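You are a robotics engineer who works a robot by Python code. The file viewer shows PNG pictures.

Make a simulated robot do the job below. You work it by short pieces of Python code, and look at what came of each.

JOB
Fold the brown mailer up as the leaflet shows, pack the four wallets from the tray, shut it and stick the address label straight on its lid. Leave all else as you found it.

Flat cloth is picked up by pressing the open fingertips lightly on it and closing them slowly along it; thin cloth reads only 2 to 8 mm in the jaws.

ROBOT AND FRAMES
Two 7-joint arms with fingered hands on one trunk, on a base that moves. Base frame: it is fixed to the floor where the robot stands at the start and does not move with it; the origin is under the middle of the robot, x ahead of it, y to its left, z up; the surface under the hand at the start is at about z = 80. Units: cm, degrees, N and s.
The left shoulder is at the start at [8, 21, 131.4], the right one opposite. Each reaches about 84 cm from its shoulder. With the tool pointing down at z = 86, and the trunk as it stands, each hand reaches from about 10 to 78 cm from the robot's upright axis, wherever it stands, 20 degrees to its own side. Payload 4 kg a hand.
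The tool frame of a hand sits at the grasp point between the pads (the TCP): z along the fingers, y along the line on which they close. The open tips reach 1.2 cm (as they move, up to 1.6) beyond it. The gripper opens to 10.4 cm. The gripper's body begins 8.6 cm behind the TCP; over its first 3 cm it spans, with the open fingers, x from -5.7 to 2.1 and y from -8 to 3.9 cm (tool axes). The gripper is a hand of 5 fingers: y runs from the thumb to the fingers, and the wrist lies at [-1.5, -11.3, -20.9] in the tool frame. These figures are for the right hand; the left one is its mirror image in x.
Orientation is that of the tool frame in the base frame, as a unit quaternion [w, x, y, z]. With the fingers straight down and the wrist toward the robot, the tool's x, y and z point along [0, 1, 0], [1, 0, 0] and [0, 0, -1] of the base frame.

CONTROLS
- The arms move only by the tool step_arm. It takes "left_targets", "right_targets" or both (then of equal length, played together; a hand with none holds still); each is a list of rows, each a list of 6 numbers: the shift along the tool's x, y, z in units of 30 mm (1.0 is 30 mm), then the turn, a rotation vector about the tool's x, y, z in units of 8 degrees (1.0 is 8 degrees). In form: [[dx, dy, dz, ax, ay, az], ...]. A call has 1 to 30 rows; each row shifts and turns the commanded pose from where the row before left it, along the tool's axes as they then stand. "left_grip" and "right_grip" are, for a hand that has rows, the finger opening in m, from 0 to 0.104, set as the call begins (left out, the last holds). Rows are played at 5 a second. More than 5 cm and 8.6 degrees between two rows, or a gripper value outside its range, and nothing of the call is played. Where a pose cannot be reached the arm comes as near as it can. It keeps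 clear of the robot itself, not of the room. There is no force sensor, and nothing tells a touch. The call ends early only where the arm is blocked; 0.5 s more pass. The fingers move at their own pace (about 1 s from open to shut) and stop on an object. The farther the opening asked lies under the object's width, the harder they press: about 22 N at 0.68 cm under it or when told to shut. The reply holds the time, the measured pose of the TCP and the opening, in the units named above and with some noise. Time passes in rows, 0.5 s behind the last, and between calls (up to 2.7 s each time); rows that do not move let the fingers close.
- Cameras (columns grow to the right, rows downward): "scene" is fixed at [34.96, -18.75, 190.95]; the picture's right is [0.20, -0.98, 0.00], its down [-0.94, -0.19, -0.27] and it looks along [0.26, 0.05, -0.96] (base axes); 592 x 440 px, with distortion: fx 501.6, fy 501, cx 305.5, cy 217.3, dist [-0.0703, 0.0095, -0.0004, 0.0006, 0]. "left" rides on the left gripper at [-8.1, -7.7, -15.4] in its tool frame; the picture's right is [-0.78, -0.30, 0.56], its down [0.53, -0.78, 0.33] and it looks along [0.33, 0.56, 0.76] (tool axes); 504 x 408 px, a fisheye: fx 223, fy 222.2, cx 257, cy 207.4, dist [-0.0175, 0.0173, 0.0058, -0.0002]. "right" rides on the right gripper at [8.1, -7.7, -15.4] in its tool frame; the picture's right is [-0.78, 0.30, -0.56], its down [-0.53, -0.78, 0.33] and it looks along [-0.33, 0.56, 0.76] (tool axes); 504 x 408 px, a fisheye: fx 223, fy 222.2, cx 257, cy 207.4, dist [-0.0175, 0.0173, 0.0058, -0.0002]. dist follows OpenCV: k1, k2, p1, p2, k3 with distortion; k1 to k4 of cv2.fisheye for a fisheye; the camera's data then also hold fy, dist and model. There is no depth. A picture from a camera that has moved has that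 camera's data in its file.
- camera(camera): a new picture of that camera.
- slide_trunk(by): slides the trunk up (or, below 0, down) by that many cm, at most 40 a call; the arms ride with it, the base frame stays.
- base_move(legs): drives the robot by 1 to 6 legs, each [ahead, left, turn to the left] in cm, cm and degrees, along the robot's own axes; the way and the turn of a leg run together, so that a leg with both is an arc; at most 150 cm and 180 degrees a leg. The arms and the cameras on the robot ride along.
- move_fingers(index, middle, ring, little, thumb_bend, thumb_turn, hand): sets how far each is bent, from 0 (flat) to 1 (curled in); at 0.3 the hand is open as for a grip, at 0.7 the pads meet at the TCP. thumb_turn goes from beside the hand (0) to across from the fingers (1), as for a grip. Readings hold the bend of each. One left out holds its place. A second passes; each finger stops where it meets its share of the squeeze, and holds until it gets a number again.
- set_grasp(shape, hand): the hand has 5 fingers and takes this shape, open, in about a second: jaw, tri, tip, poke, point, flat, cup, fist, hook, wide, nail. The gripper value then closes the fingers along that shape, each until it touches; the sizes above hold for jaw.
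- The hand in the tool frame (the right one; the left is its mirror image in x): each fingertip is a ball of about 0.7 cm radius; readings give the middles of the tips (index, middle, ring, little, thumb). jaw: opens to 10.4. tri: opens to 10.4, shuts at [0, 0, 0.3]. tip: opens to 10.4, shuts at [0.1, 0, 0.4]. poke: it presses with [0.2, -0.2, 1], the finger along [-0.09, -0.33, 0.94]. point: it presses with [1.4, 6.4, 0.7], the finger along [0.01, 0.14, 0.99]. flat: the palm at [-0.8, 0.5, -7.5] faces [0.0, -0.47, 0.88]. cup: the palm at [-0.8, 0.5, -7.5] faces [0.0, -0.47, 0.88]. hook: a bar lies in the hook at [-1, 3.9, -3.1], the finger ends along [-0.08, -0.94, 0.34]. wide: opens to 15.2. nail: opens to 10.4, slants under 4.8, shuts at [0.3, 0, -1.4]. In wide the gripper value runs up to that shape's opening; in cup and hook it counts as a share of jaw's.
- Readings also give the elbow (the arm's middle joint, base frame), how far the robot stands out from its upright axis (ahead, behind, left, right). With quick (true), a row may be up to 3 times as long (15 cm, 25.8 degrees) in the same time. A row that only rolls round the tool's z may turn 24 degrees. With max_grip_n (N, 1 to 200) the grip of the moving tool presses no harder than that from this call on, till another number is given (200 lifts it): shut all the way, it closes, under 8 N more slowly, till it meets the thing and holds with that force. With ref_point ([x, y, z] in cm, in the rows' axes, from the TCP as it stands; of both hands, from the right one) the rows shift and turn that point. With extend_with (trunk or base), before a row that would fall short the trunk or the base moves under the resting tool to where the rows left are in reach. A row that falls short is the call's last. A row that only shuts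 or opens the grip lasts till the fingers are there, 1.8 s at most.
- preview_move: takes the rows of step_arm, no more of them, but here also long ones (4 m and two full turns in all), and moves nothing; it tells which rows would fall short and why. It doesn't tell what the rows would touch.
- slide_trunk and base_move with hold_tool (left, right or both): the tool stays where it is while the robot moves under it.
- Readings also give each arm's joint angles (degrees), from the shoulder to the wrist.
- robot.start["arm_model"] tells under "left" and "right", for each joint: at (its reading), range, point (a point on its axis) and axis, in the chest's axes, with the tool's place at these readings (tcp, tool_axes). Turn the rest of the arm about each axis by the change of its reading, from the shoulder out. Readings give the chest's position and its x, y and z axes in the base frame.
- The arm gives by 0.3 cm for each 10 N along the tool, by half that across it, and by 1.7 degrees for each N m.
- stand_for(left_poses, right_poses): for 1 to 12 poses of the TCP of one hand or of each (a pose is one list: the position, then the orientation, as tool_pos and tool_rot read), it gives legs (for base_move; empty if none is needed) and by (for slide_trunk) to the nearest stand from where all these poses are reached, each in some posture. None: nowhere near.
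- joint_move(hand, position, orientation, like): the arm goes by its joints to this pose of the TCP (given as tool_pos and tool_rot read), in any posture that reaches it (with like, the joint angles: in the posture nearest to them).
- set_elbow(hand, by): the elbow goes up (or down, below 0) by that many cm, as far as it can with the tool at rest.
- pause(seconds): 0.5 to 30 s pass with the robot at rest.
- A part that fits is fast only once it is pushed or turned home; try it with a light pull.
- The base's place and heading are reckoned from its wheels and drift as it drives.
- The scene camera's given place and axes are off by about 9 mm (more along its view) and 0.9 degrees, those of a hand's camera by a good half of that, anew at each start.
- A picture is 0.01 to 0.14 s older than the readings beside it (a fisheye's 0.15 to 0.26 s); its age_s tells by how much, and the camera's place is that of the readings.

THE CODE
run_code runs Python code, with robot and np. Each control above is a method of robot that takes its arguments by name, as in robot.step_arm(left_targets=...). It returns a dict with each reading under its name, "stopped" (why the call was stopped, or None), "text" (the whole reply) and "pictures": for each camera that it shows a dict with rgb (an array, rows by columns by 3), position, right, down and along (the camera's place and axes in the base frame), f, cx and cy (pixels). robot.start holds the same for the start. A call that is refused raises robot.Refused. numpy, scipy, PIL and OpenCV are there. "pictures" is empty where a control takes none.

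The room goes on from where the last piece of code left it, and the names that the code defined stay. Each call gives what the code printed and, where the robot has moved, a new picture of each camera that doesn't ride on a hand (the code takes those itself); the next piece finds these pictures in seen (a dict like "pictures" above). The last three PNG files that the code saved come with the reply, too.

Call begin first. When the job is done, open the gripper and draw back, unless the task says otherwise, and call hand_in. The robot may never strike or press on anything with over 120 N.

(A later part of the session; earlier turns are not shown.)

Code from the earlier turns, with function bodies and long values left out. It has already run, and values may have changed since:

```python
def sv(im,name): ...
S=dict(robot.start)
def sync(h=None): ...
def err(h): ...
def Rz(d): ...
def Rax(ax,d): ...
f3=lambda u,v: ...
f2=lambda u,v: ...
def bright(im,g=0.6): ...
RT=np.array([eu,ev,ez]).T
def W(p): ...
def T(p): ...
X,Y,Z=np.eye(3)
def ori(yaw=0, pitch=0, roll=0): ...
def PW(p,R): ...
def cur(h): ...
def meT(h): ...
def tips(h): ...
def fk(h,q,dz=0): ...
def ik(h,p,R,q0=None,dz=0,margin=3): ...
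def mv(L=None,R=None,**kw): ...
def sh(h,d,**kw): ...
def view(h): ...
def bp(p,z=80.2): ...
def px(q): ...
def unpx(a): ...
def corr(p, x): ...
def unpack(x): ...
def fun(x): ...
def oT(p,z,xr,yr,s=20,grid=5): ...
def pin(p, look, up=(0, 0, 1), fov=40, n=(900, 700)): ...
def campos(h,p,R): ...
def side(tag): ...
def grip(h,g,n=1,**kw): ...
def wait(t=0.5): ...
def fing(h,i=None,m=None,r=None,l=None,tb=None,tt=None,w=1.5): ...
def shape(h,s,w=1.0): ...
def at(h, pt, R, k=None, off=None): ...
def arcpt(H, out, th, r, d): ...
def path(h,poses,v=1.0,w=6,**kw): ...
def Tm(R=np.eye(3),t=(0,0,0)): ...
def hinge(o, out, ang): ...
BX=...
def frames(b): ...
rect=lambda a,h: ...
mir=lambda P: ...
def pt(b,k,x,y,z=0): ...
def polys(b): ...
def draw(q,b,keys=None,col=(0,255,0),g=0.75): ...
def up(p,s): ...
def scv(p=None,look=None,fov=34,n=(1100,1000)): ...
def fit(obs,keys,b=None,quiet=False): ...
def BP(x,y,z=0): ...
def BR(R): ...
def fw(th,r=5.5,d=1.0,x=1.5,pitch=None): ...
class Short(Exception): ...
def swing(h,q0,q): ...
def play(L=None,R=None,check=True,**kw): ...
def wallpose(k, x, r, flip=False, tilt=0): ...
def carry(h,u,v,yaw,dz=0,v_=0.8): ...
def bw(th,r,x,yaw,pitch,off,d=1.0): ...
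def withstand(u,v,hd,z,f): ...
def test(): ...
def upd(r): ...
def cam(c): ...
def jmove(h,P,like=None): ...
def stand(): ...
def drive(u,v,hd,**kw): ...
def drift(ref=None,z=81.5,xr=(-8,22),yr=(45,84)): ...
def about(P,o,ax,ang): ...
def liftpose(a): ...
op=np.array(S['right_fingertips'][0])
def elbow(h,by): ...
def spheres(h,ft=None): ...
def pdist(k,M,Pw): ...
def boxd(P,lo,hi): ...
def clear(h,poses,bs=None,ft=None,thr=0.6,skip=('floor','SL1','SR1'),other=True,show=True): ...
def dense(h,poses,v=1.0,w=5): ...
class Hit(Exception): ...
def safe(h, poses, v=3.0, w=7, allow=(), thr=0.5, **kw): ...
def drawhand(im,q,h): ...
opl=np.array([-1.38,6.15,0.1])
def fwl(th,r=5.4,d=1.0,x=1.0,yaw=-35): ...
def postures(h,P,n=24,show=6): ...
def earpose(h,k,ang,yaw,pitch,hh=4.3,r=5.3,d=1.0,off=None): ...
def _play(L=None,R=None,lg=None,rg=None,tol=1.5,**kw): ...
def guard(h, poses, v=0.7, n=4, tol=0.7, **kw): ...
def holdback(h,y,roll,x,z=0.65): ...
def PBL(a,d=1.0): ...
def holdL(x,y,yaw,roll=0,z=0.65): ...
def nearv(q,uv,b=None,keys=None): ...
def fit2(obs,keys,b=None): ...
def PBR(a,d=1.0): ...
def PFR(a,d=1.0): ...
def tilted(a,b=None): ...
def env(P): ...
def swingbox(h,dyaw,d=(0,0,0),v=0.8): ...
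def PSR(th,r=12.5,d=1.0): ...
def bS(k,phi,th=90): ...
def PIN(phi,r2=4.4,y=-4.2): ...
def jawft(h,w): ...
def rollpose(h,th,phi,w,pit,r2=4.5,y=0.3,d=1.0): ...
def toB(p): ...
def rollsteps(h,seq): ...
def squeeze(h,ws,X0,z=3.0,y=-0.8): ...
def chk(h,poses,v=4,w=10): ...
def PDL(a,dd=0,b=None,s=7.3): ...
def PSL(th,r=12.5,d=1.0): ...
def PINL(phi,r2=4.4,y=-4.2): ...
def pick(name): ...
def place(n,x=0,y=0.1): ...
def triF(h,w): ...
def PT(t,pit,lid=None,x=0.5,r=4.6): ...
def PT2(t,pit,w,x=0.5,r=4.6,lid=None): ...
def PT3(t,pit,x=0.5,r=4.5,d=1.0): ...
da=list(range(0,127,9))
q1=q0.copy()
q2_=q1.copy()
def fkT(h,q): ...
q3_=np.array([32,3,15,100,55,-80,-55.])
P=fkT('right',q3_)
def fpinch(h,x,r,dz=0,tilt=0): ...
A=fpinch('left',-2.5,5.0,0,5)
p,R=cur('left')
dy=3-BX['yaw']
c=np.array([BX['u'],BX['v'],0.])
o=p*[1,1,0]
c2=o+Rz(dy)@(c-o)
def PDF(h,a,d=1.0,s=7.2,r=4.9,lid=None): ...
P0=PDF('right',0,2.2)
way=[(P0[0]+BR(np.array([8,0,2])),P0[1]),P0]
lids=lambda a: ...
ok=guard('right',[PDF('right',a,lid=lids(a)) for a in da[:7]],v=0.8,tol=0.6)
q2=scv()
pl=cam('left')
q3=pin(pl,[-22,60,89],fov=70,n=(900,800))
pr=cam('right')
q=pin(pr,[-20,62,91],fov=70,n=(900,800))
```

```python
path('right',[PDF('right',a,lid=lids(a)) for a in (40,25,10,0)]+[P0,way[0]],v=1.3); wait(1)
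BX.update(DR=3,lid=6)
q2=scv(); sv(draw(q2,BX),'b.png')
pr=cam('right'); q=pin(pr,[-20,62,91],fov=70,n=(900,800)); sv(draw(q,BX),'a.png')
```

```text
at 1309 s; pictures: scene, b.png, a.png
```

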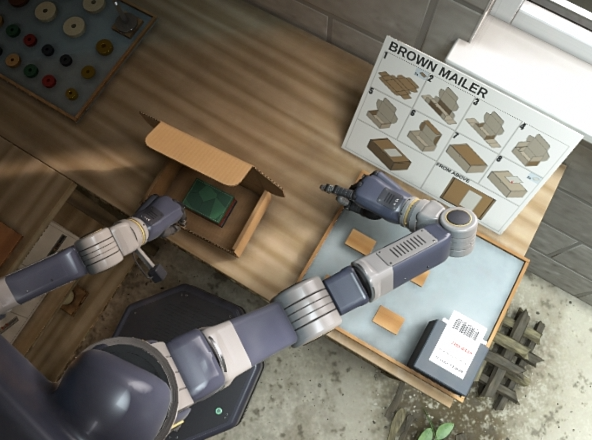

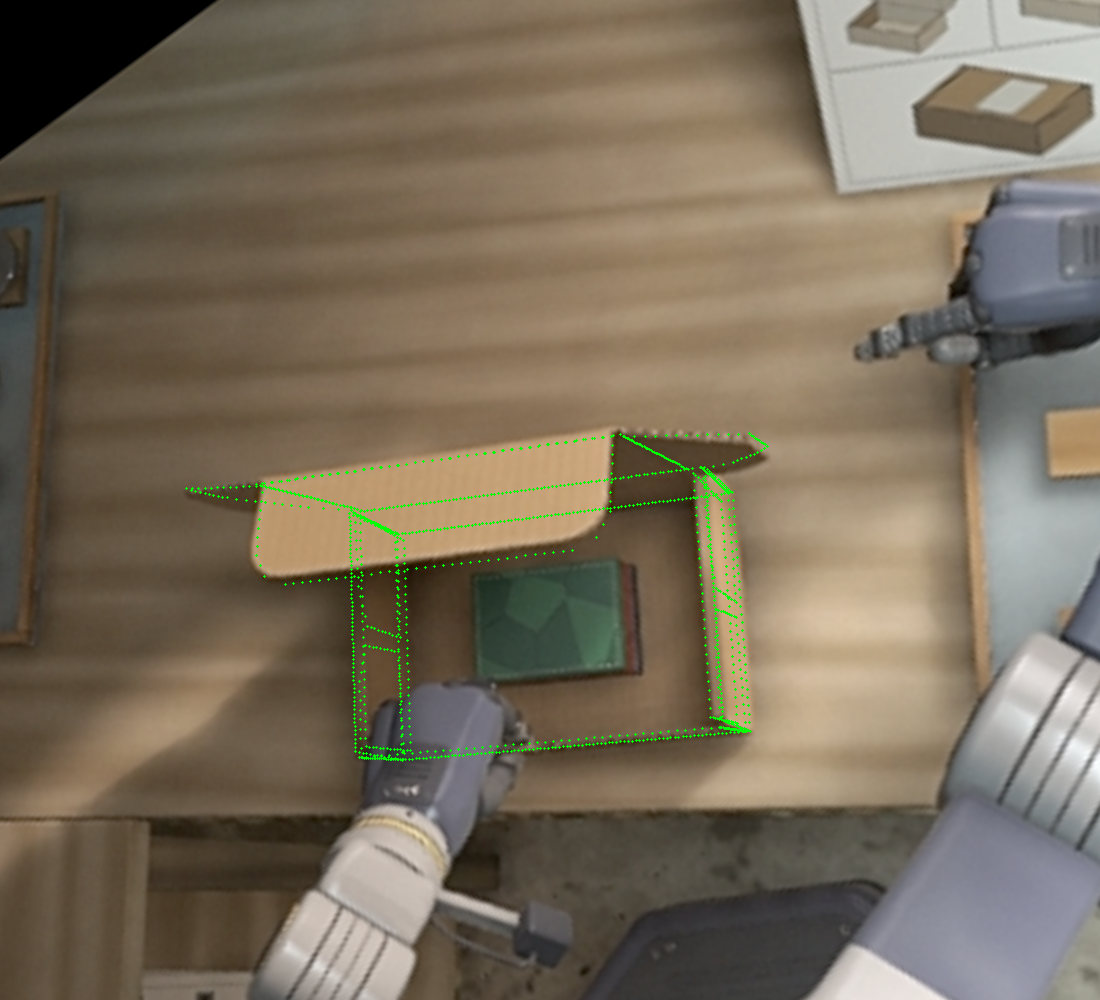

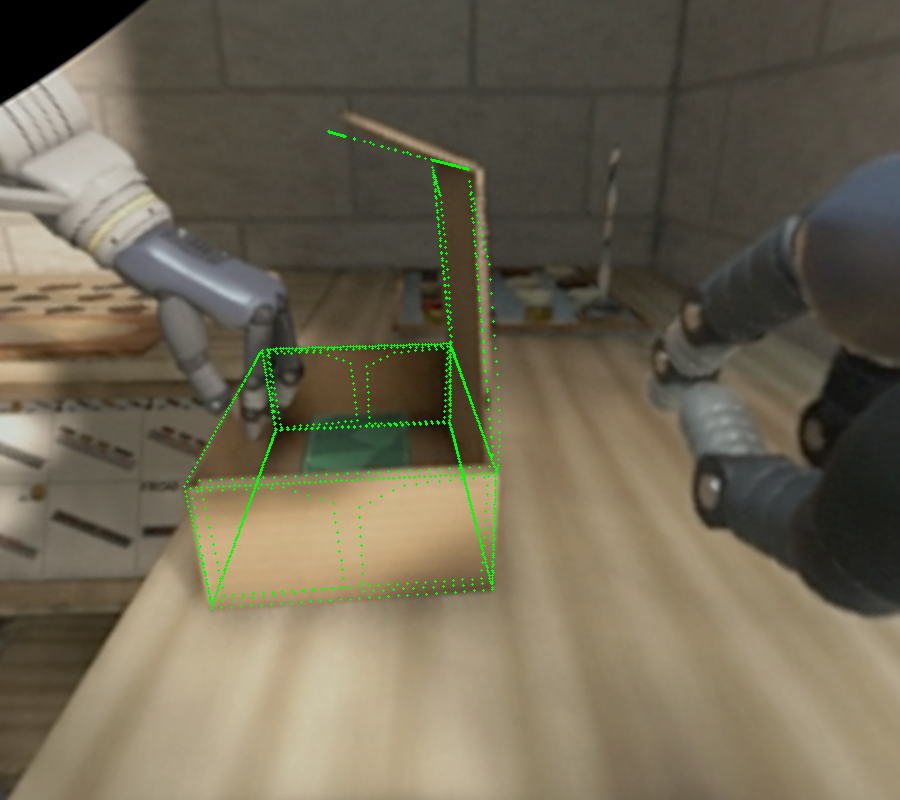

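```python
BX.update(DR=8,lid=5,tuck=63)
def PDE(h,a,lid,dd=0,s=7.6):
    k='DR' if h=='right' else 'DL'; sg=1 if h=='right' else -1
    b=dict(BX,lid=lid); b[k]=a; psi=np.interp(a,[0,25,60,95,135],[40,28,30,45,62]); g=np.radians(min(a+psi,90))
    r=6.3+0.95*np.cos(g)-1.5*np.sin(g); d=0.15+0.9*np.sin(g)+1.5*np.cos(g)
    P=pt(b,k,-sg*s,r,-d)+dd*BR(np.array([sg*np.cos(np.radians(psi)),np.sin(np.radians(psi)),0]))
    return at(h,P,BR(ori(sg*psi,np.interp(a,[60,130],[55,48]))),off=op if h=='right' else opl)
ea=[(8,5),(16,5),(24,4),(32,3),(40,2),(50,1),(60,0),(70,-1),(80,-2),(90,-3),(100,-3),(110,-3),(120,-3),(130,-3)]
P0=PDE('right',8,5,dd=1.5)
way=[(P0[0]+BR(np.array([6,0,0])),P0[1]),P0]
Q=chk('right',way+[PDE('right',*e) for e in ea]); clear('right',dense('right',way),thr=1.0)
clear('right',[PDE('right',*e) for e in ea],[dict(BX,DR=a,lid=l) for a,l in ea],thr=1.2)
safe('right',way,v=2.5,thr=0.4)
ok=guard('right',[PDE('right',*e) for e in ea[:6]],v=0.7,tol=0.6)
BX.update(DR=50,lid=1); wait(0.5); print(ok,err('right'),err('left'),S['right_joint angles'])
q2=scv(); sv(draw(q2,BX),'b.png')
pl=cam('left'); q3=pin(pl,[-22,60,89],fov=70,n=(900,800)); sv(draw(q3,BX),'c.png')
pr=cam('right'); q=pin(pr,[-20,62,91],fov=70,n=(900,800)); sv(draw(q,BX),'a.png')
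```

```text
right min [  19.  -17.    8.   35.   58. -108. -118.    0.] max [  38.5   44.2   23.1   82.5  107.7  -64.4 -103.     0. ]
clear right ok
clear right DR/idx2 -0.0@6
True (array([0.03, 0.01, 0.06]), array([ 0.4,  0.1, -0.1])) (array([0.11, 0.11, 0.52]), array([ 0. , -0.5,  0.5])) [20.4, -16.0, 12.8, 82.0, 109.1, -63.3, -117.5]
at 1316 s; pictures: scene, b.png, c.png, a.png
```

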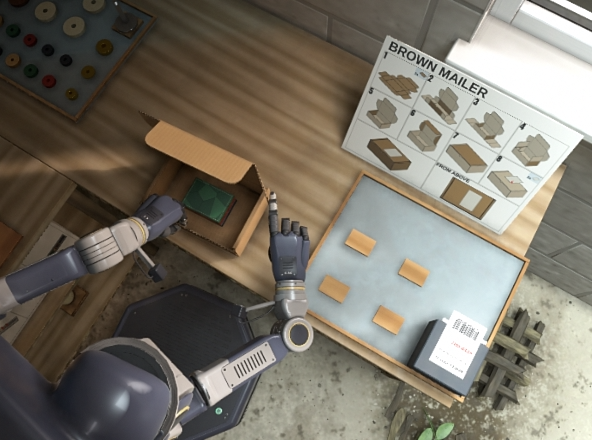

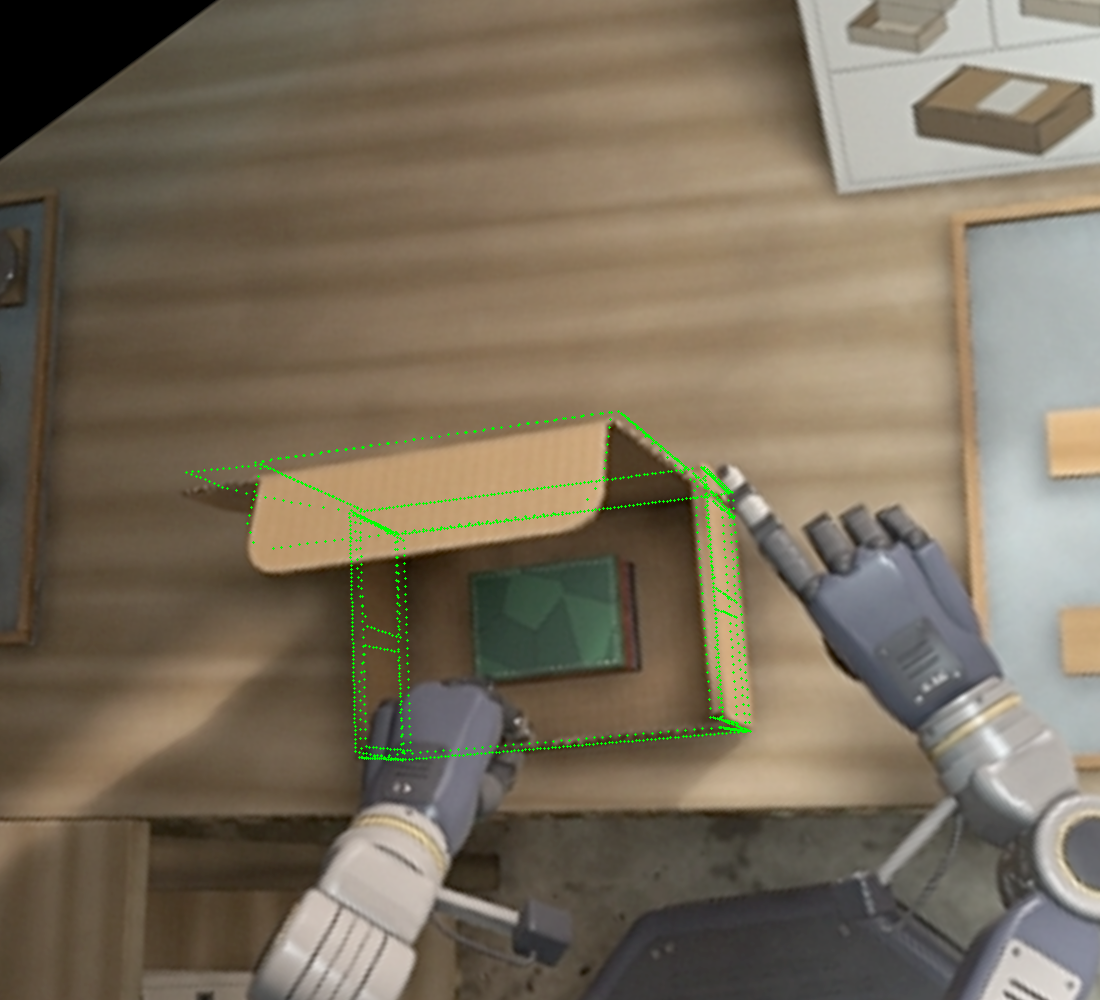

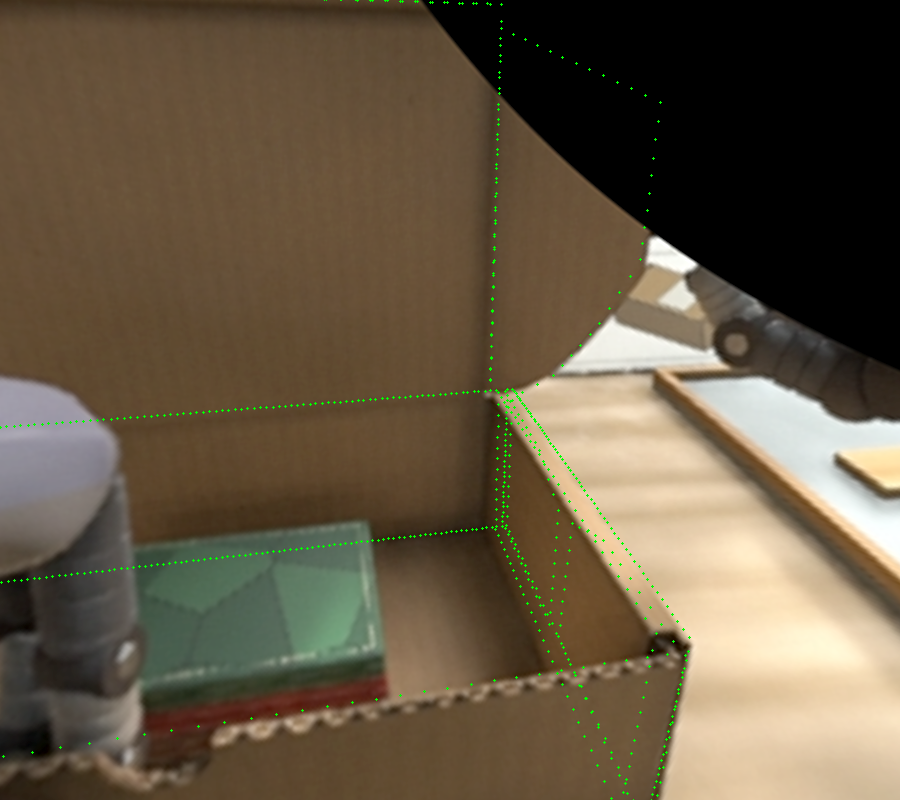

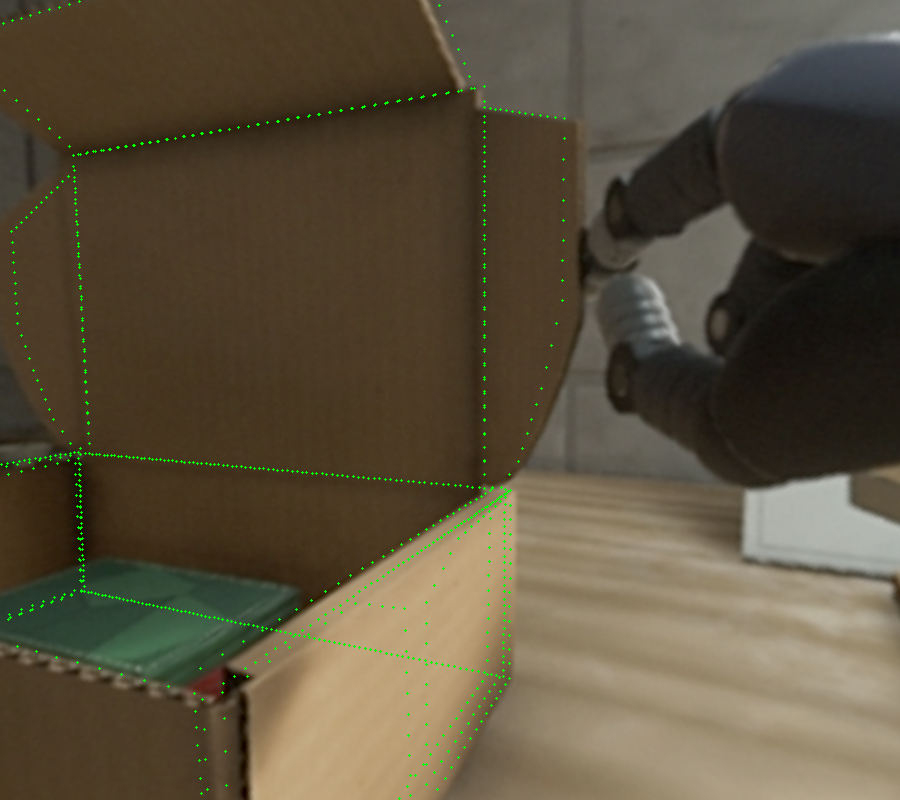

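```python
eb=[(60,2),(70,1),(80,0),(90,-1),(100,-2),(110,-2),(120,-2),(130,-2),(139,-2)]
clear('right',[PDE('right',*e) for e in eb],[dict(BX,DR=a,lid=l) for a,l in eb],thr=1.2)
ok=guard('right',[PDE('right',*e) for e in eb],v=0.7,tol=0.6)
BX.update(DR=139,lid=-2); wait(1); print(ok,err('right'),err('left'),S['right_joint angles'])
pl=cam('left'); q3=pin(pl,[-22,60,89],fov=70,n=(900,800)); sv(draw(q3,BX),'c.png')
if ok:
    wait(3)
    path('right',[PDE('right',a,-2) for a in (125,110,95,85)]+[PDE('right',85,-2,dd=3)],v=1.2); wait(1)
    BX.update(DR=105)
q2=scv(); sv(draw(q2,BX),'b.png')
pl=cam('left'); q=pin(pl,[-22,60,89],fov=70,n=(900,800)); sv(draw(q,BX),'a.png')
```

```text
clear right DR/idx2 -0.1@8
True (array([-0.03,  0.14, -0.05]), array([-0.1,  0. , -0.1])) (array([0.15, 0.09, 0.53]), array([ 0. , -0.5,  0.5])) [13.8, 3.6, 18.4, 73.5, 83.9, -88.7, -103.1]
at 1330 s; pictures: scene, c.png, b.png, a.png
```

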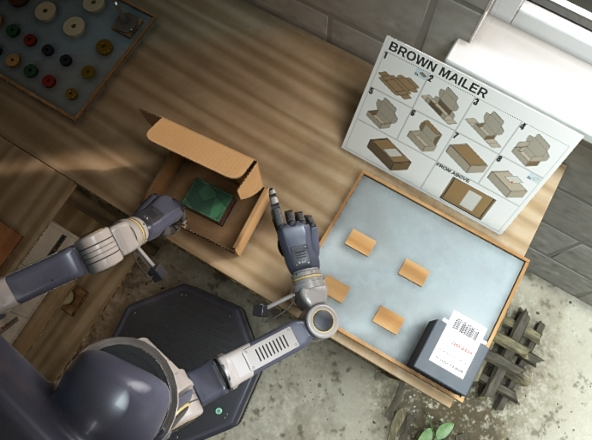

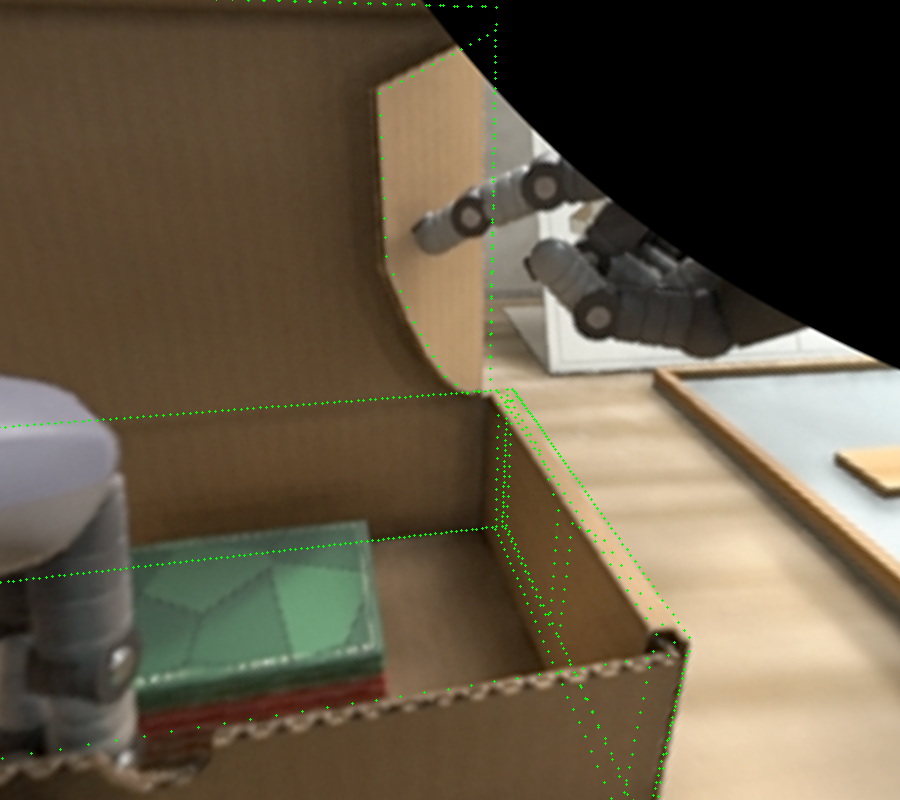

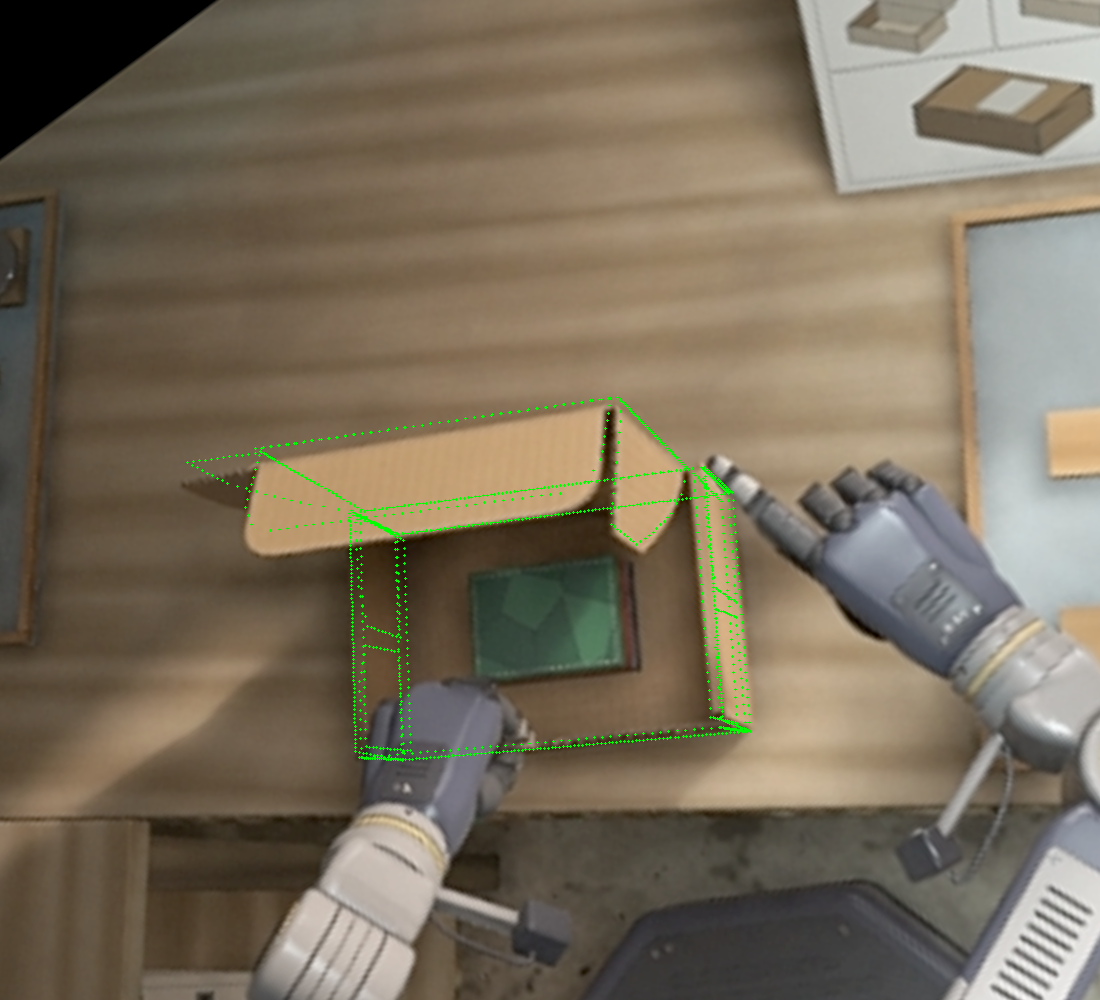

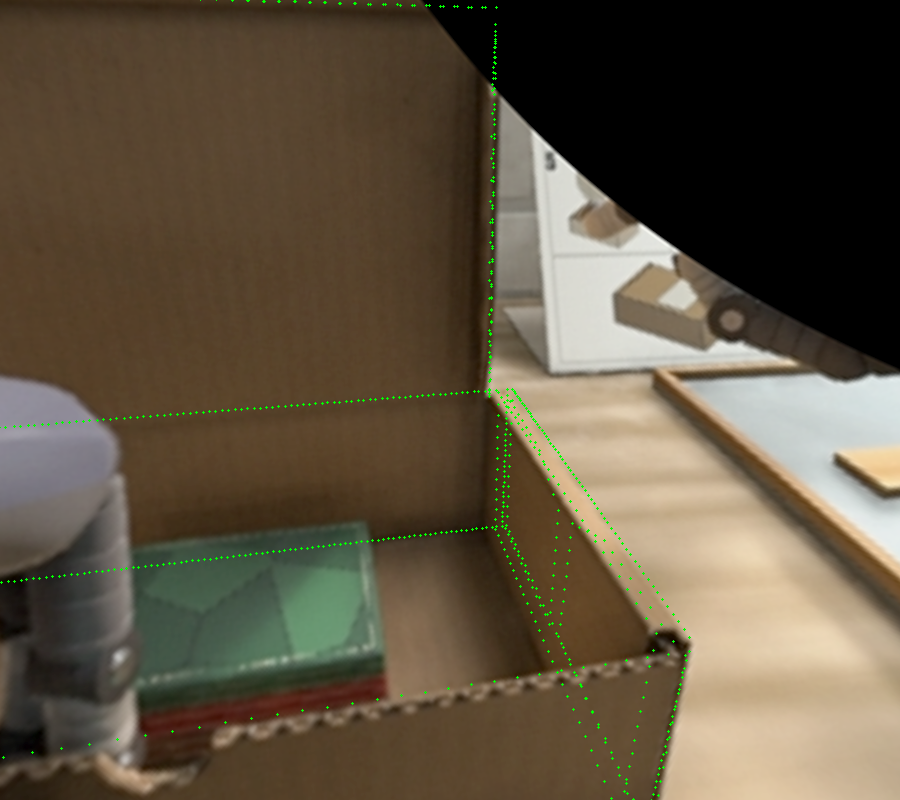

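```python
BX.update(lid=0,yaw=3.6,DR=103,DL=-2)
p,R=cur('right'); safe('right',[(p+[5,-6,0],R)],v=2.5)
shape('right','jaw',0); grip('right',0.035)
sh('left',[0,0,0.4]); grip('left',0.035); wait(1)
p,R=cur('left')
way=[(p+[0,0,6],R),(np.array([-48,47,93.]),ori(-25,25)),(np.array([-55,55,93.]),ori(-35,45))]
chk('left',way); safe('left',way,v=3,thr=0.2)
shape('left','point',0)
A=fpinch('right',3.0,5.0,0,5)
way=[(np.array([-16,48,95.]),ori(20,20)),(A[0]+[0,0,6],A[1])]
chk('right',way+[A]); safe('right',way,v=3); safe('right',[A],v=1.5,thr=0.2)
grip('right',0.0); wait(1.2); sh('right',[0,0,-0.55]); wait(0.3); print(err('right'),S['right_joint angles'],S['left_joint angles'])
q2=scv(); sv(draw(q2,BX),'b.png')
pl=cam('left'); q3=pin(pl,[-40,62,91],fov=70,n=(900,800)); sv(draw(q3,BX),'c.png')
pr=cam('right'); q=pin(pr,[-36,60,90],fov=70,n=(900,800)); sv(draw(q,BX),'a.png')
```

```text
left min [-92. -63. -35.  86. -29. -66. -17.   0.] max [-10.5 -11.5  44.2 121.6  45.   37.7  32.8   0. ]
right min [  24.  -63.  -47.   92.  -14.  -79. -103.    0.] max [ 63.1 -18.6  23.8 130.   93.3 -30.5 -44.9   0. ]
Traceback (most recent call last):
  File "code171", line 12, in <module>
    grip('right',0.0); wait(1.2); sh('right',[0,0,-0.55]); wait(0.3); print(err('right'),S['right_joint angles'],S['left_joint angles'])
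                                                           ~~~~^^^^^
  File "code15", line 8, in wait
    def wait(t=0.5): return upd(robot.pause(seconds=t))
                                ~~~~~~~~~~~^^^^^^^^^^^
Refused: 0.3 is not a number from 0.5 to 30
at 1353 s; pictures: scene
```

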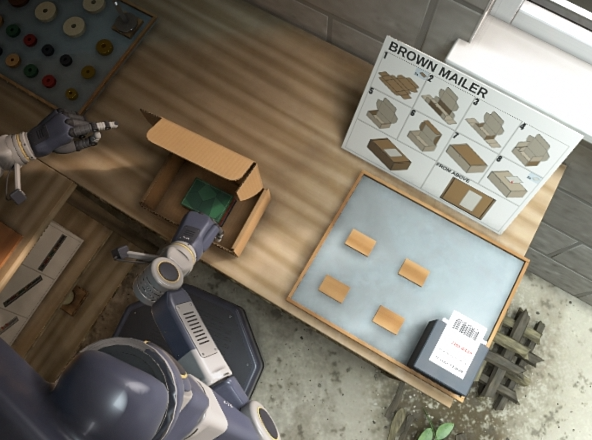

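```python
print(err('right'),S['right_joint angles'],S['left_joint angles'],T(S['right_elbow']).round(0),T(S['left_elbow']).round(0))
q2=scv(); sv(draw(q2,BX),'b.png')
pl=cam('left'); q3=pin(pl,[-40,62,91],fov=70,n=(900,800)); sv(draw(q3,BX),'c.png')
pr=cam('right'); q=pin(pr,[-36,60,90],fov=70,n=(900,800)); sv(draw(q,BX),'a.png')
el=[(-2,0),(6,1),(14,2),(22,2),(30,2),(40,2),(50,1)]
P0=PDE('left',-2,0,dd=1.5)
way=[(P0[0]+BR(np.array([-5,0,0])),P0[1]),P0]
Q=chk('left',way+[PDE('left',*e) for e in el+eb]); clear('left',dense('left',way),thr=1.0)
clear('left',[PDE('left',*e) for e in el+eb],[dict(BX,DL=a,lid=l) for a,l in el+eb],thr=1.2)
```

```text
(array([0.1 , 0.08, 0.59]), array([ 0.2, -0.2, -0.1])) [-74.4, -22.0, 20.6, 108.1, 152.5, 61.9, -122.1] [-62.0, -31.8, 65.0, 86.7, 123.1, -49.3, -104.3] [  4.  22. 104.] [-63.   8. 106.]
left min [-104.  -34.   40.   55.  127.  -60. -138.    0.] max [ -49.6  -19.5   97.6   80.7  148.8  -40.3 -109.2    0. ]
clear left ok
clear left DL/idx2 0.0@7
at 1353 s; pictures: b.png, c.png, a.png
```

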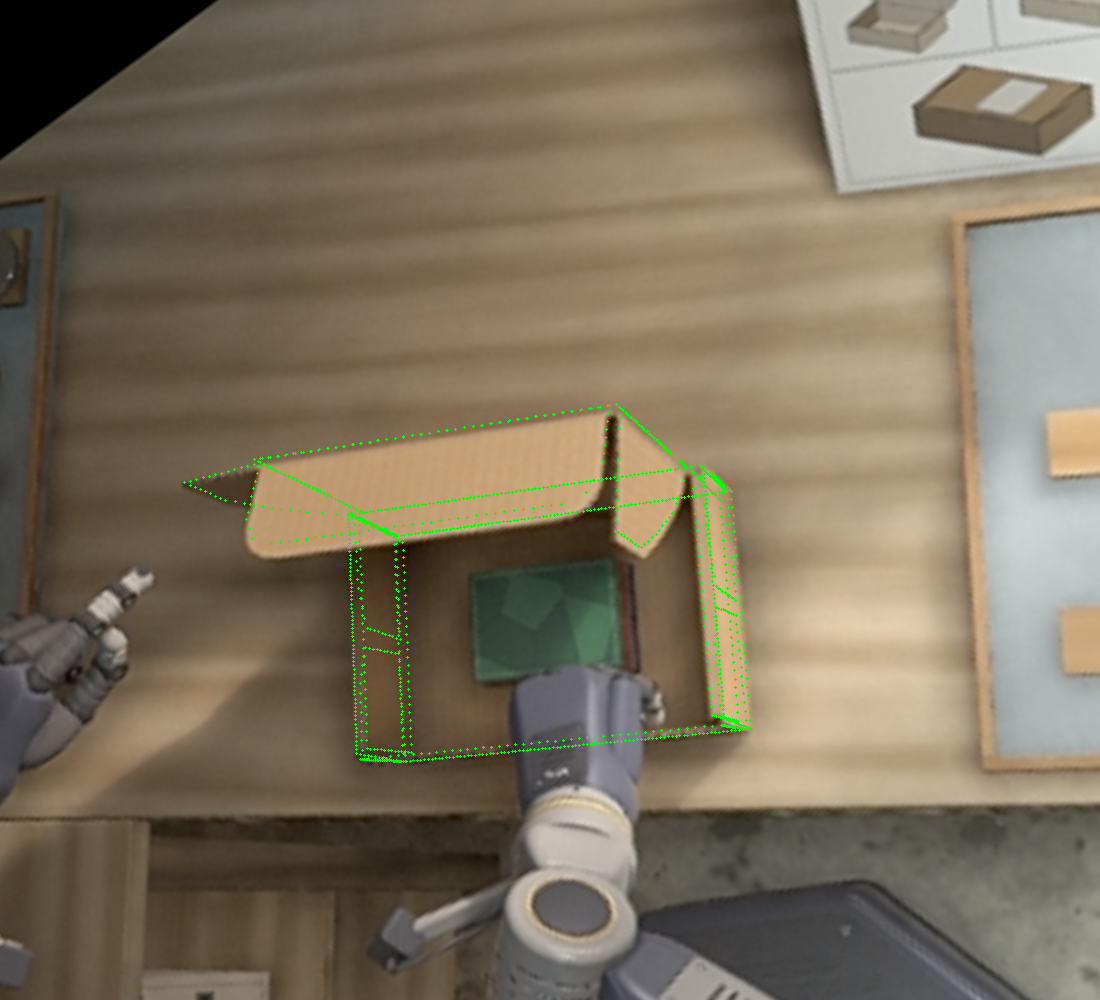

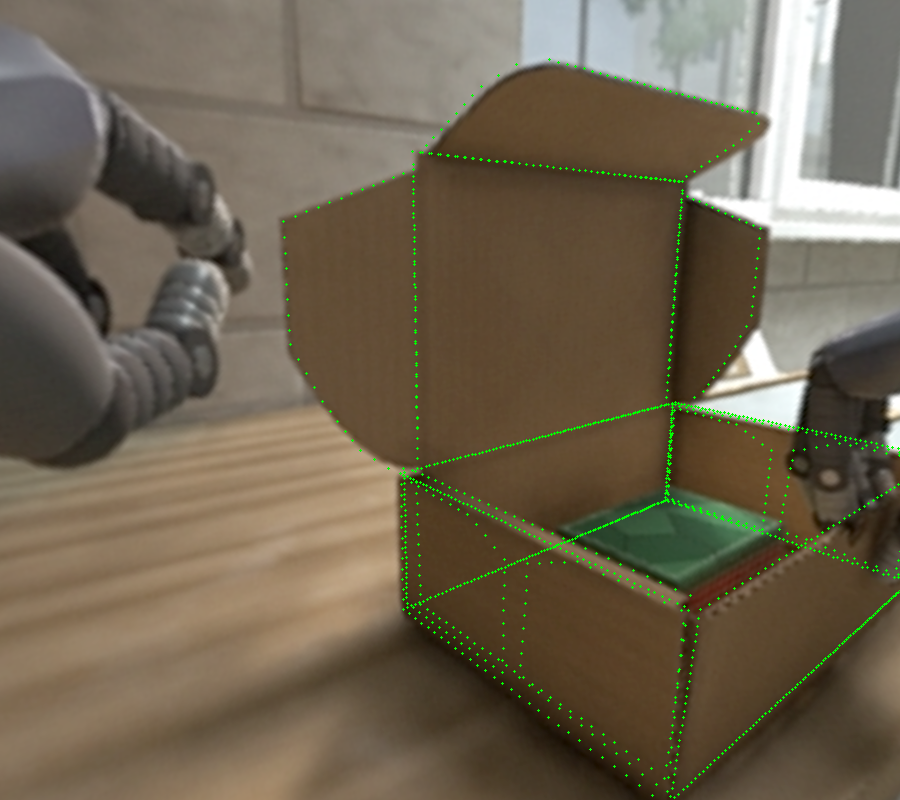

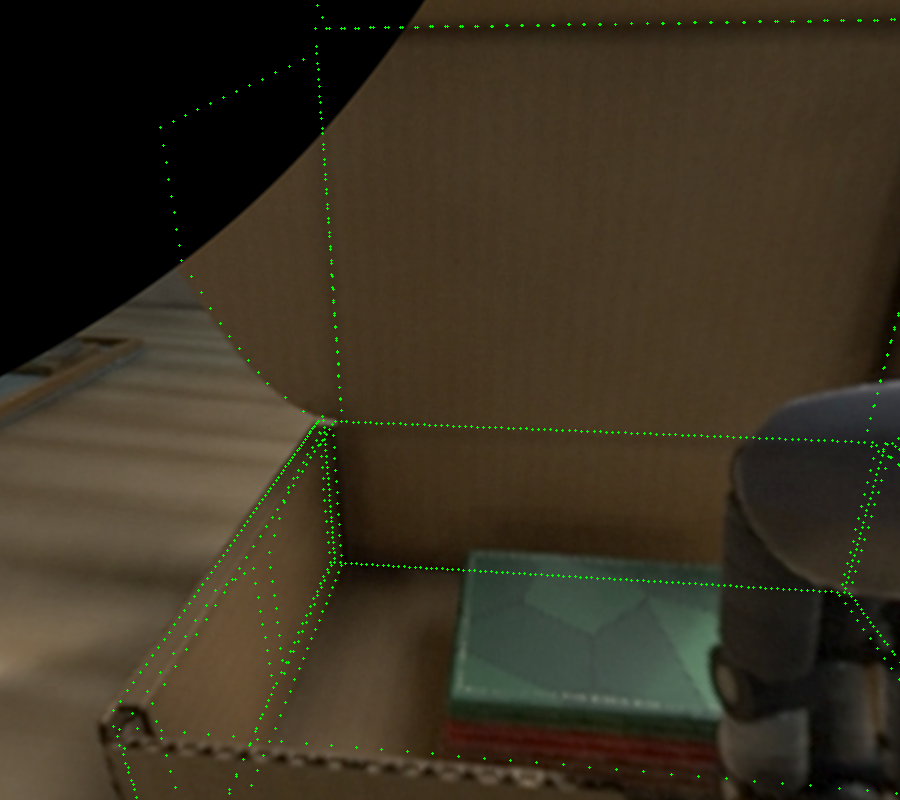

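```python
q_,e_,pts=ik('left',*way[0],q0=np.array([5,-5,20,70,95,-80,-110.])); print(q_.round(0),e_); swing('left',np.array(S['left_joint angles'],float),q_)
jmove('left',way[0],like=q_)
Q=chk('left',[P0]+[PDE('left',*e) for e in el+eb])
safe('left',[P0],v=2,thr=0.4)
ok=guard('left',[PDE('left',*e) for e in el],v=0.7,tol=0.7)
BX.update(DL=50,lid=1); wait(0.5); print(ok,err('right'),err('left'),S['left_joint angles'])
q2=scv(); sv(draw(q2,BX),'b.png')
pl=cam('left'); q3=pin(pl,[-40,62,91],fov=70,n=(900,800)); sv(draw(q3,BX),'c.png')
```

```text
[  17.   15.   24.   55.   89.  -83. -112.] 0.0006440644828907829
[-55.  55.  93.] [-58.  37.  99.] [-63.   8. 106.] [-69.  37. 100.]
[-54.  54.  90.] [-56.  36.  96.] [-59.   8. 105.] [-68.  36.  97.]
[-53.  53.  88.] [-55.  36.  94.] [-55.   9. 104.] [-67.  35.  94.]
[-51.  54.  87.] [-54.  36.  93.] [-52.  11. 103.] [-65.  36.  92.]
[-50.  56.  87.] [-53.  38.  92.] [-50.  13. 102.] [-65.  37.  91.]
[-50.  58.  87.] [-53.  40.  91.] [-49.  16. 102.] [-65.  39.  90.]
[-51.  60.  88.] [-55.  42.  91.] [-49.  19. 101.] [-66.  42.  91.]
[-54.  62.  89.] [-57.  43.  92.] [-50.  22. 102.] [-69.  44.  91.]
[-57.  63.  90.] [-60.  45.  93.] [-52.  25. 102.] [-72.  45.  93.]
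left [16.1, 14.0, 24.9, 56.1, 88.7, -82.5, -111.3] (array([-0.09, -0.05,  0.02]), array([0. , 0.3, 0.4]))
left min [   1.  -15.   11.   58.   84.  -84. -121.    0.] max [  12.2   11.8   23.6   81.2  113.7  -54.7 -102.6    0. ]
True (array([0.18, 0.16, 0.47]), array([ 0.2, -0.2, -0.4])) (array([ 0.01,  0.06, -0.13]), array([-0.2, -0.1,  0.1])) [3.0, -14.0, 13.6, 80.4, 114.0, -55.1, -120.5]
at 1363 s; pictures: scene, b.png, c.png
```

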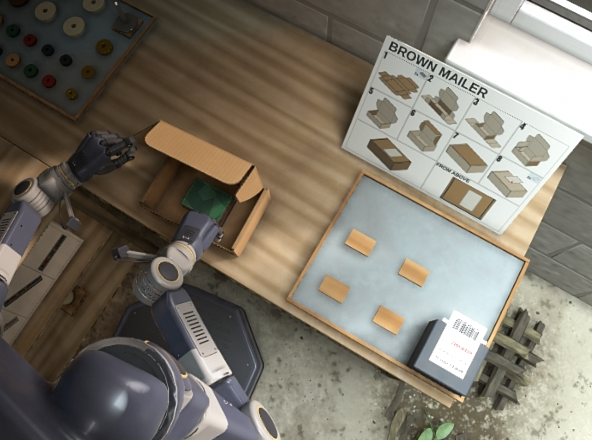

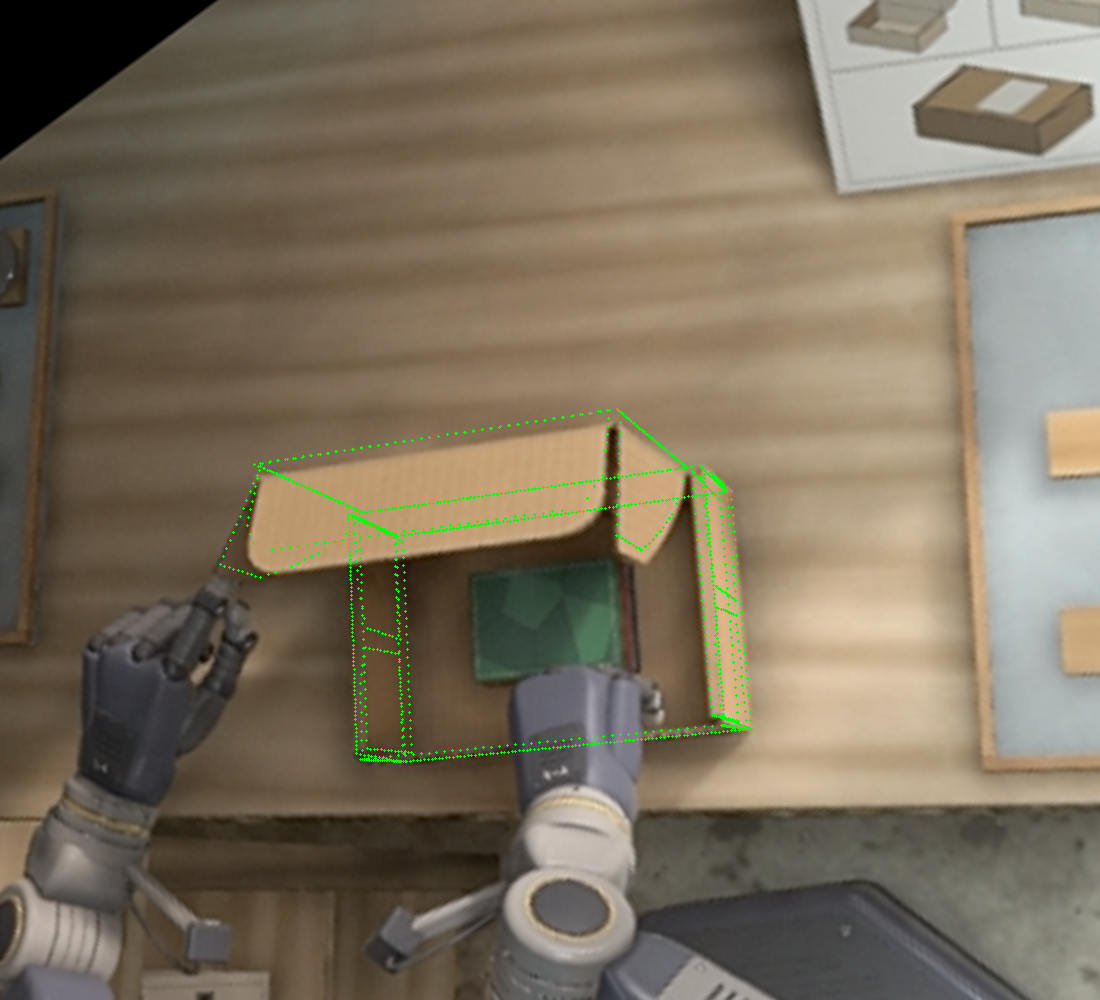

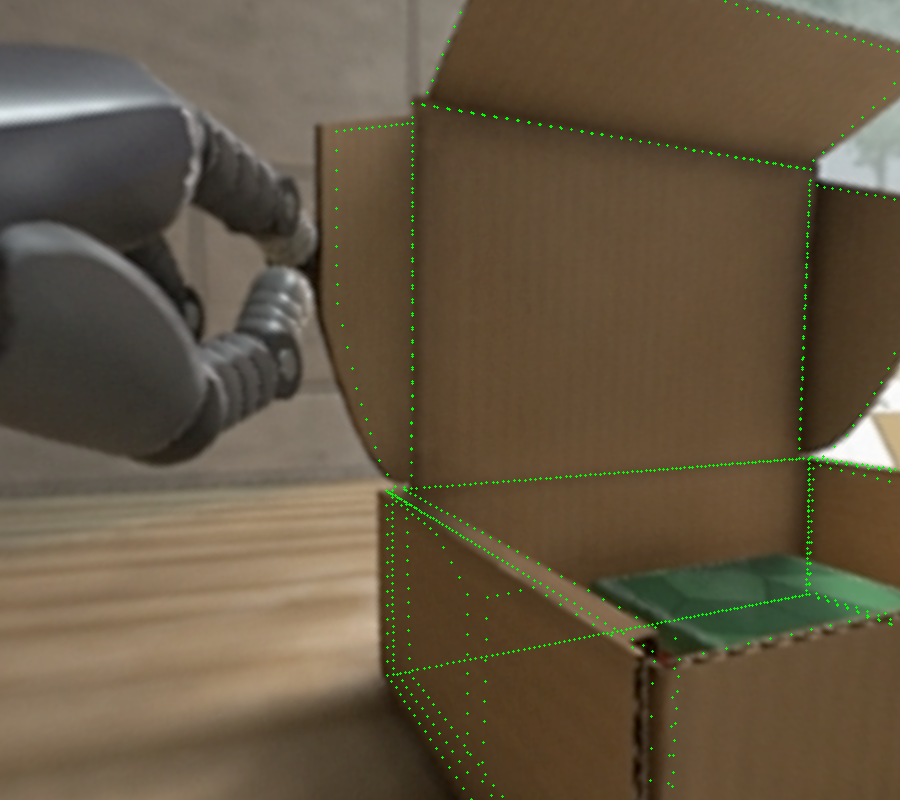

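```python
ebl=[(60,3),(70,2),(80,1),(90,0),(100,-1),(110,-1),(120,-1),(127,-1),(133,-1)]
ok=guard('left',[PDE('left',*e) for e in ebl],v=0.7,tol=0.7)
BX.update(DL=133,lid=-1); wait(1); print(ok,err('right'),err('left'),S['left_joint angles'])
pr=cam('right'); q3=pin(pr,[-36,60,90],fov=70,n=(900,800)); sv(draw(q3,BX),'c.png')
if ok:
    wait(2.5)
    path('left',[PDE('left',a,-1) for a in (120,108,95,85)]+[PDE('left',85,-1,dd=3)],v=1.2); wait(1)
    BX.update(DL=103)
q2=scv(); sv(draw(q2,BX),'b.png')
pr=cam('right'); q=pin(pr,[-36,60,90],fov=70,n=(900,800)); sv(draw(q,BX),'a.png')
```

```text
True (array([0.19, 0.03, 0.52]), array([ 0.3, -0.2, -0.4])) (array([-0.05,  0.05,  0.21]), array([-0.2,  0.2, -0. ])) [-0.6, 5.5, 21.5, 71.7, 84.4, -84.0, -102.7]
at 1375 s; pictures: scene, c.png, b.png, a.png
```

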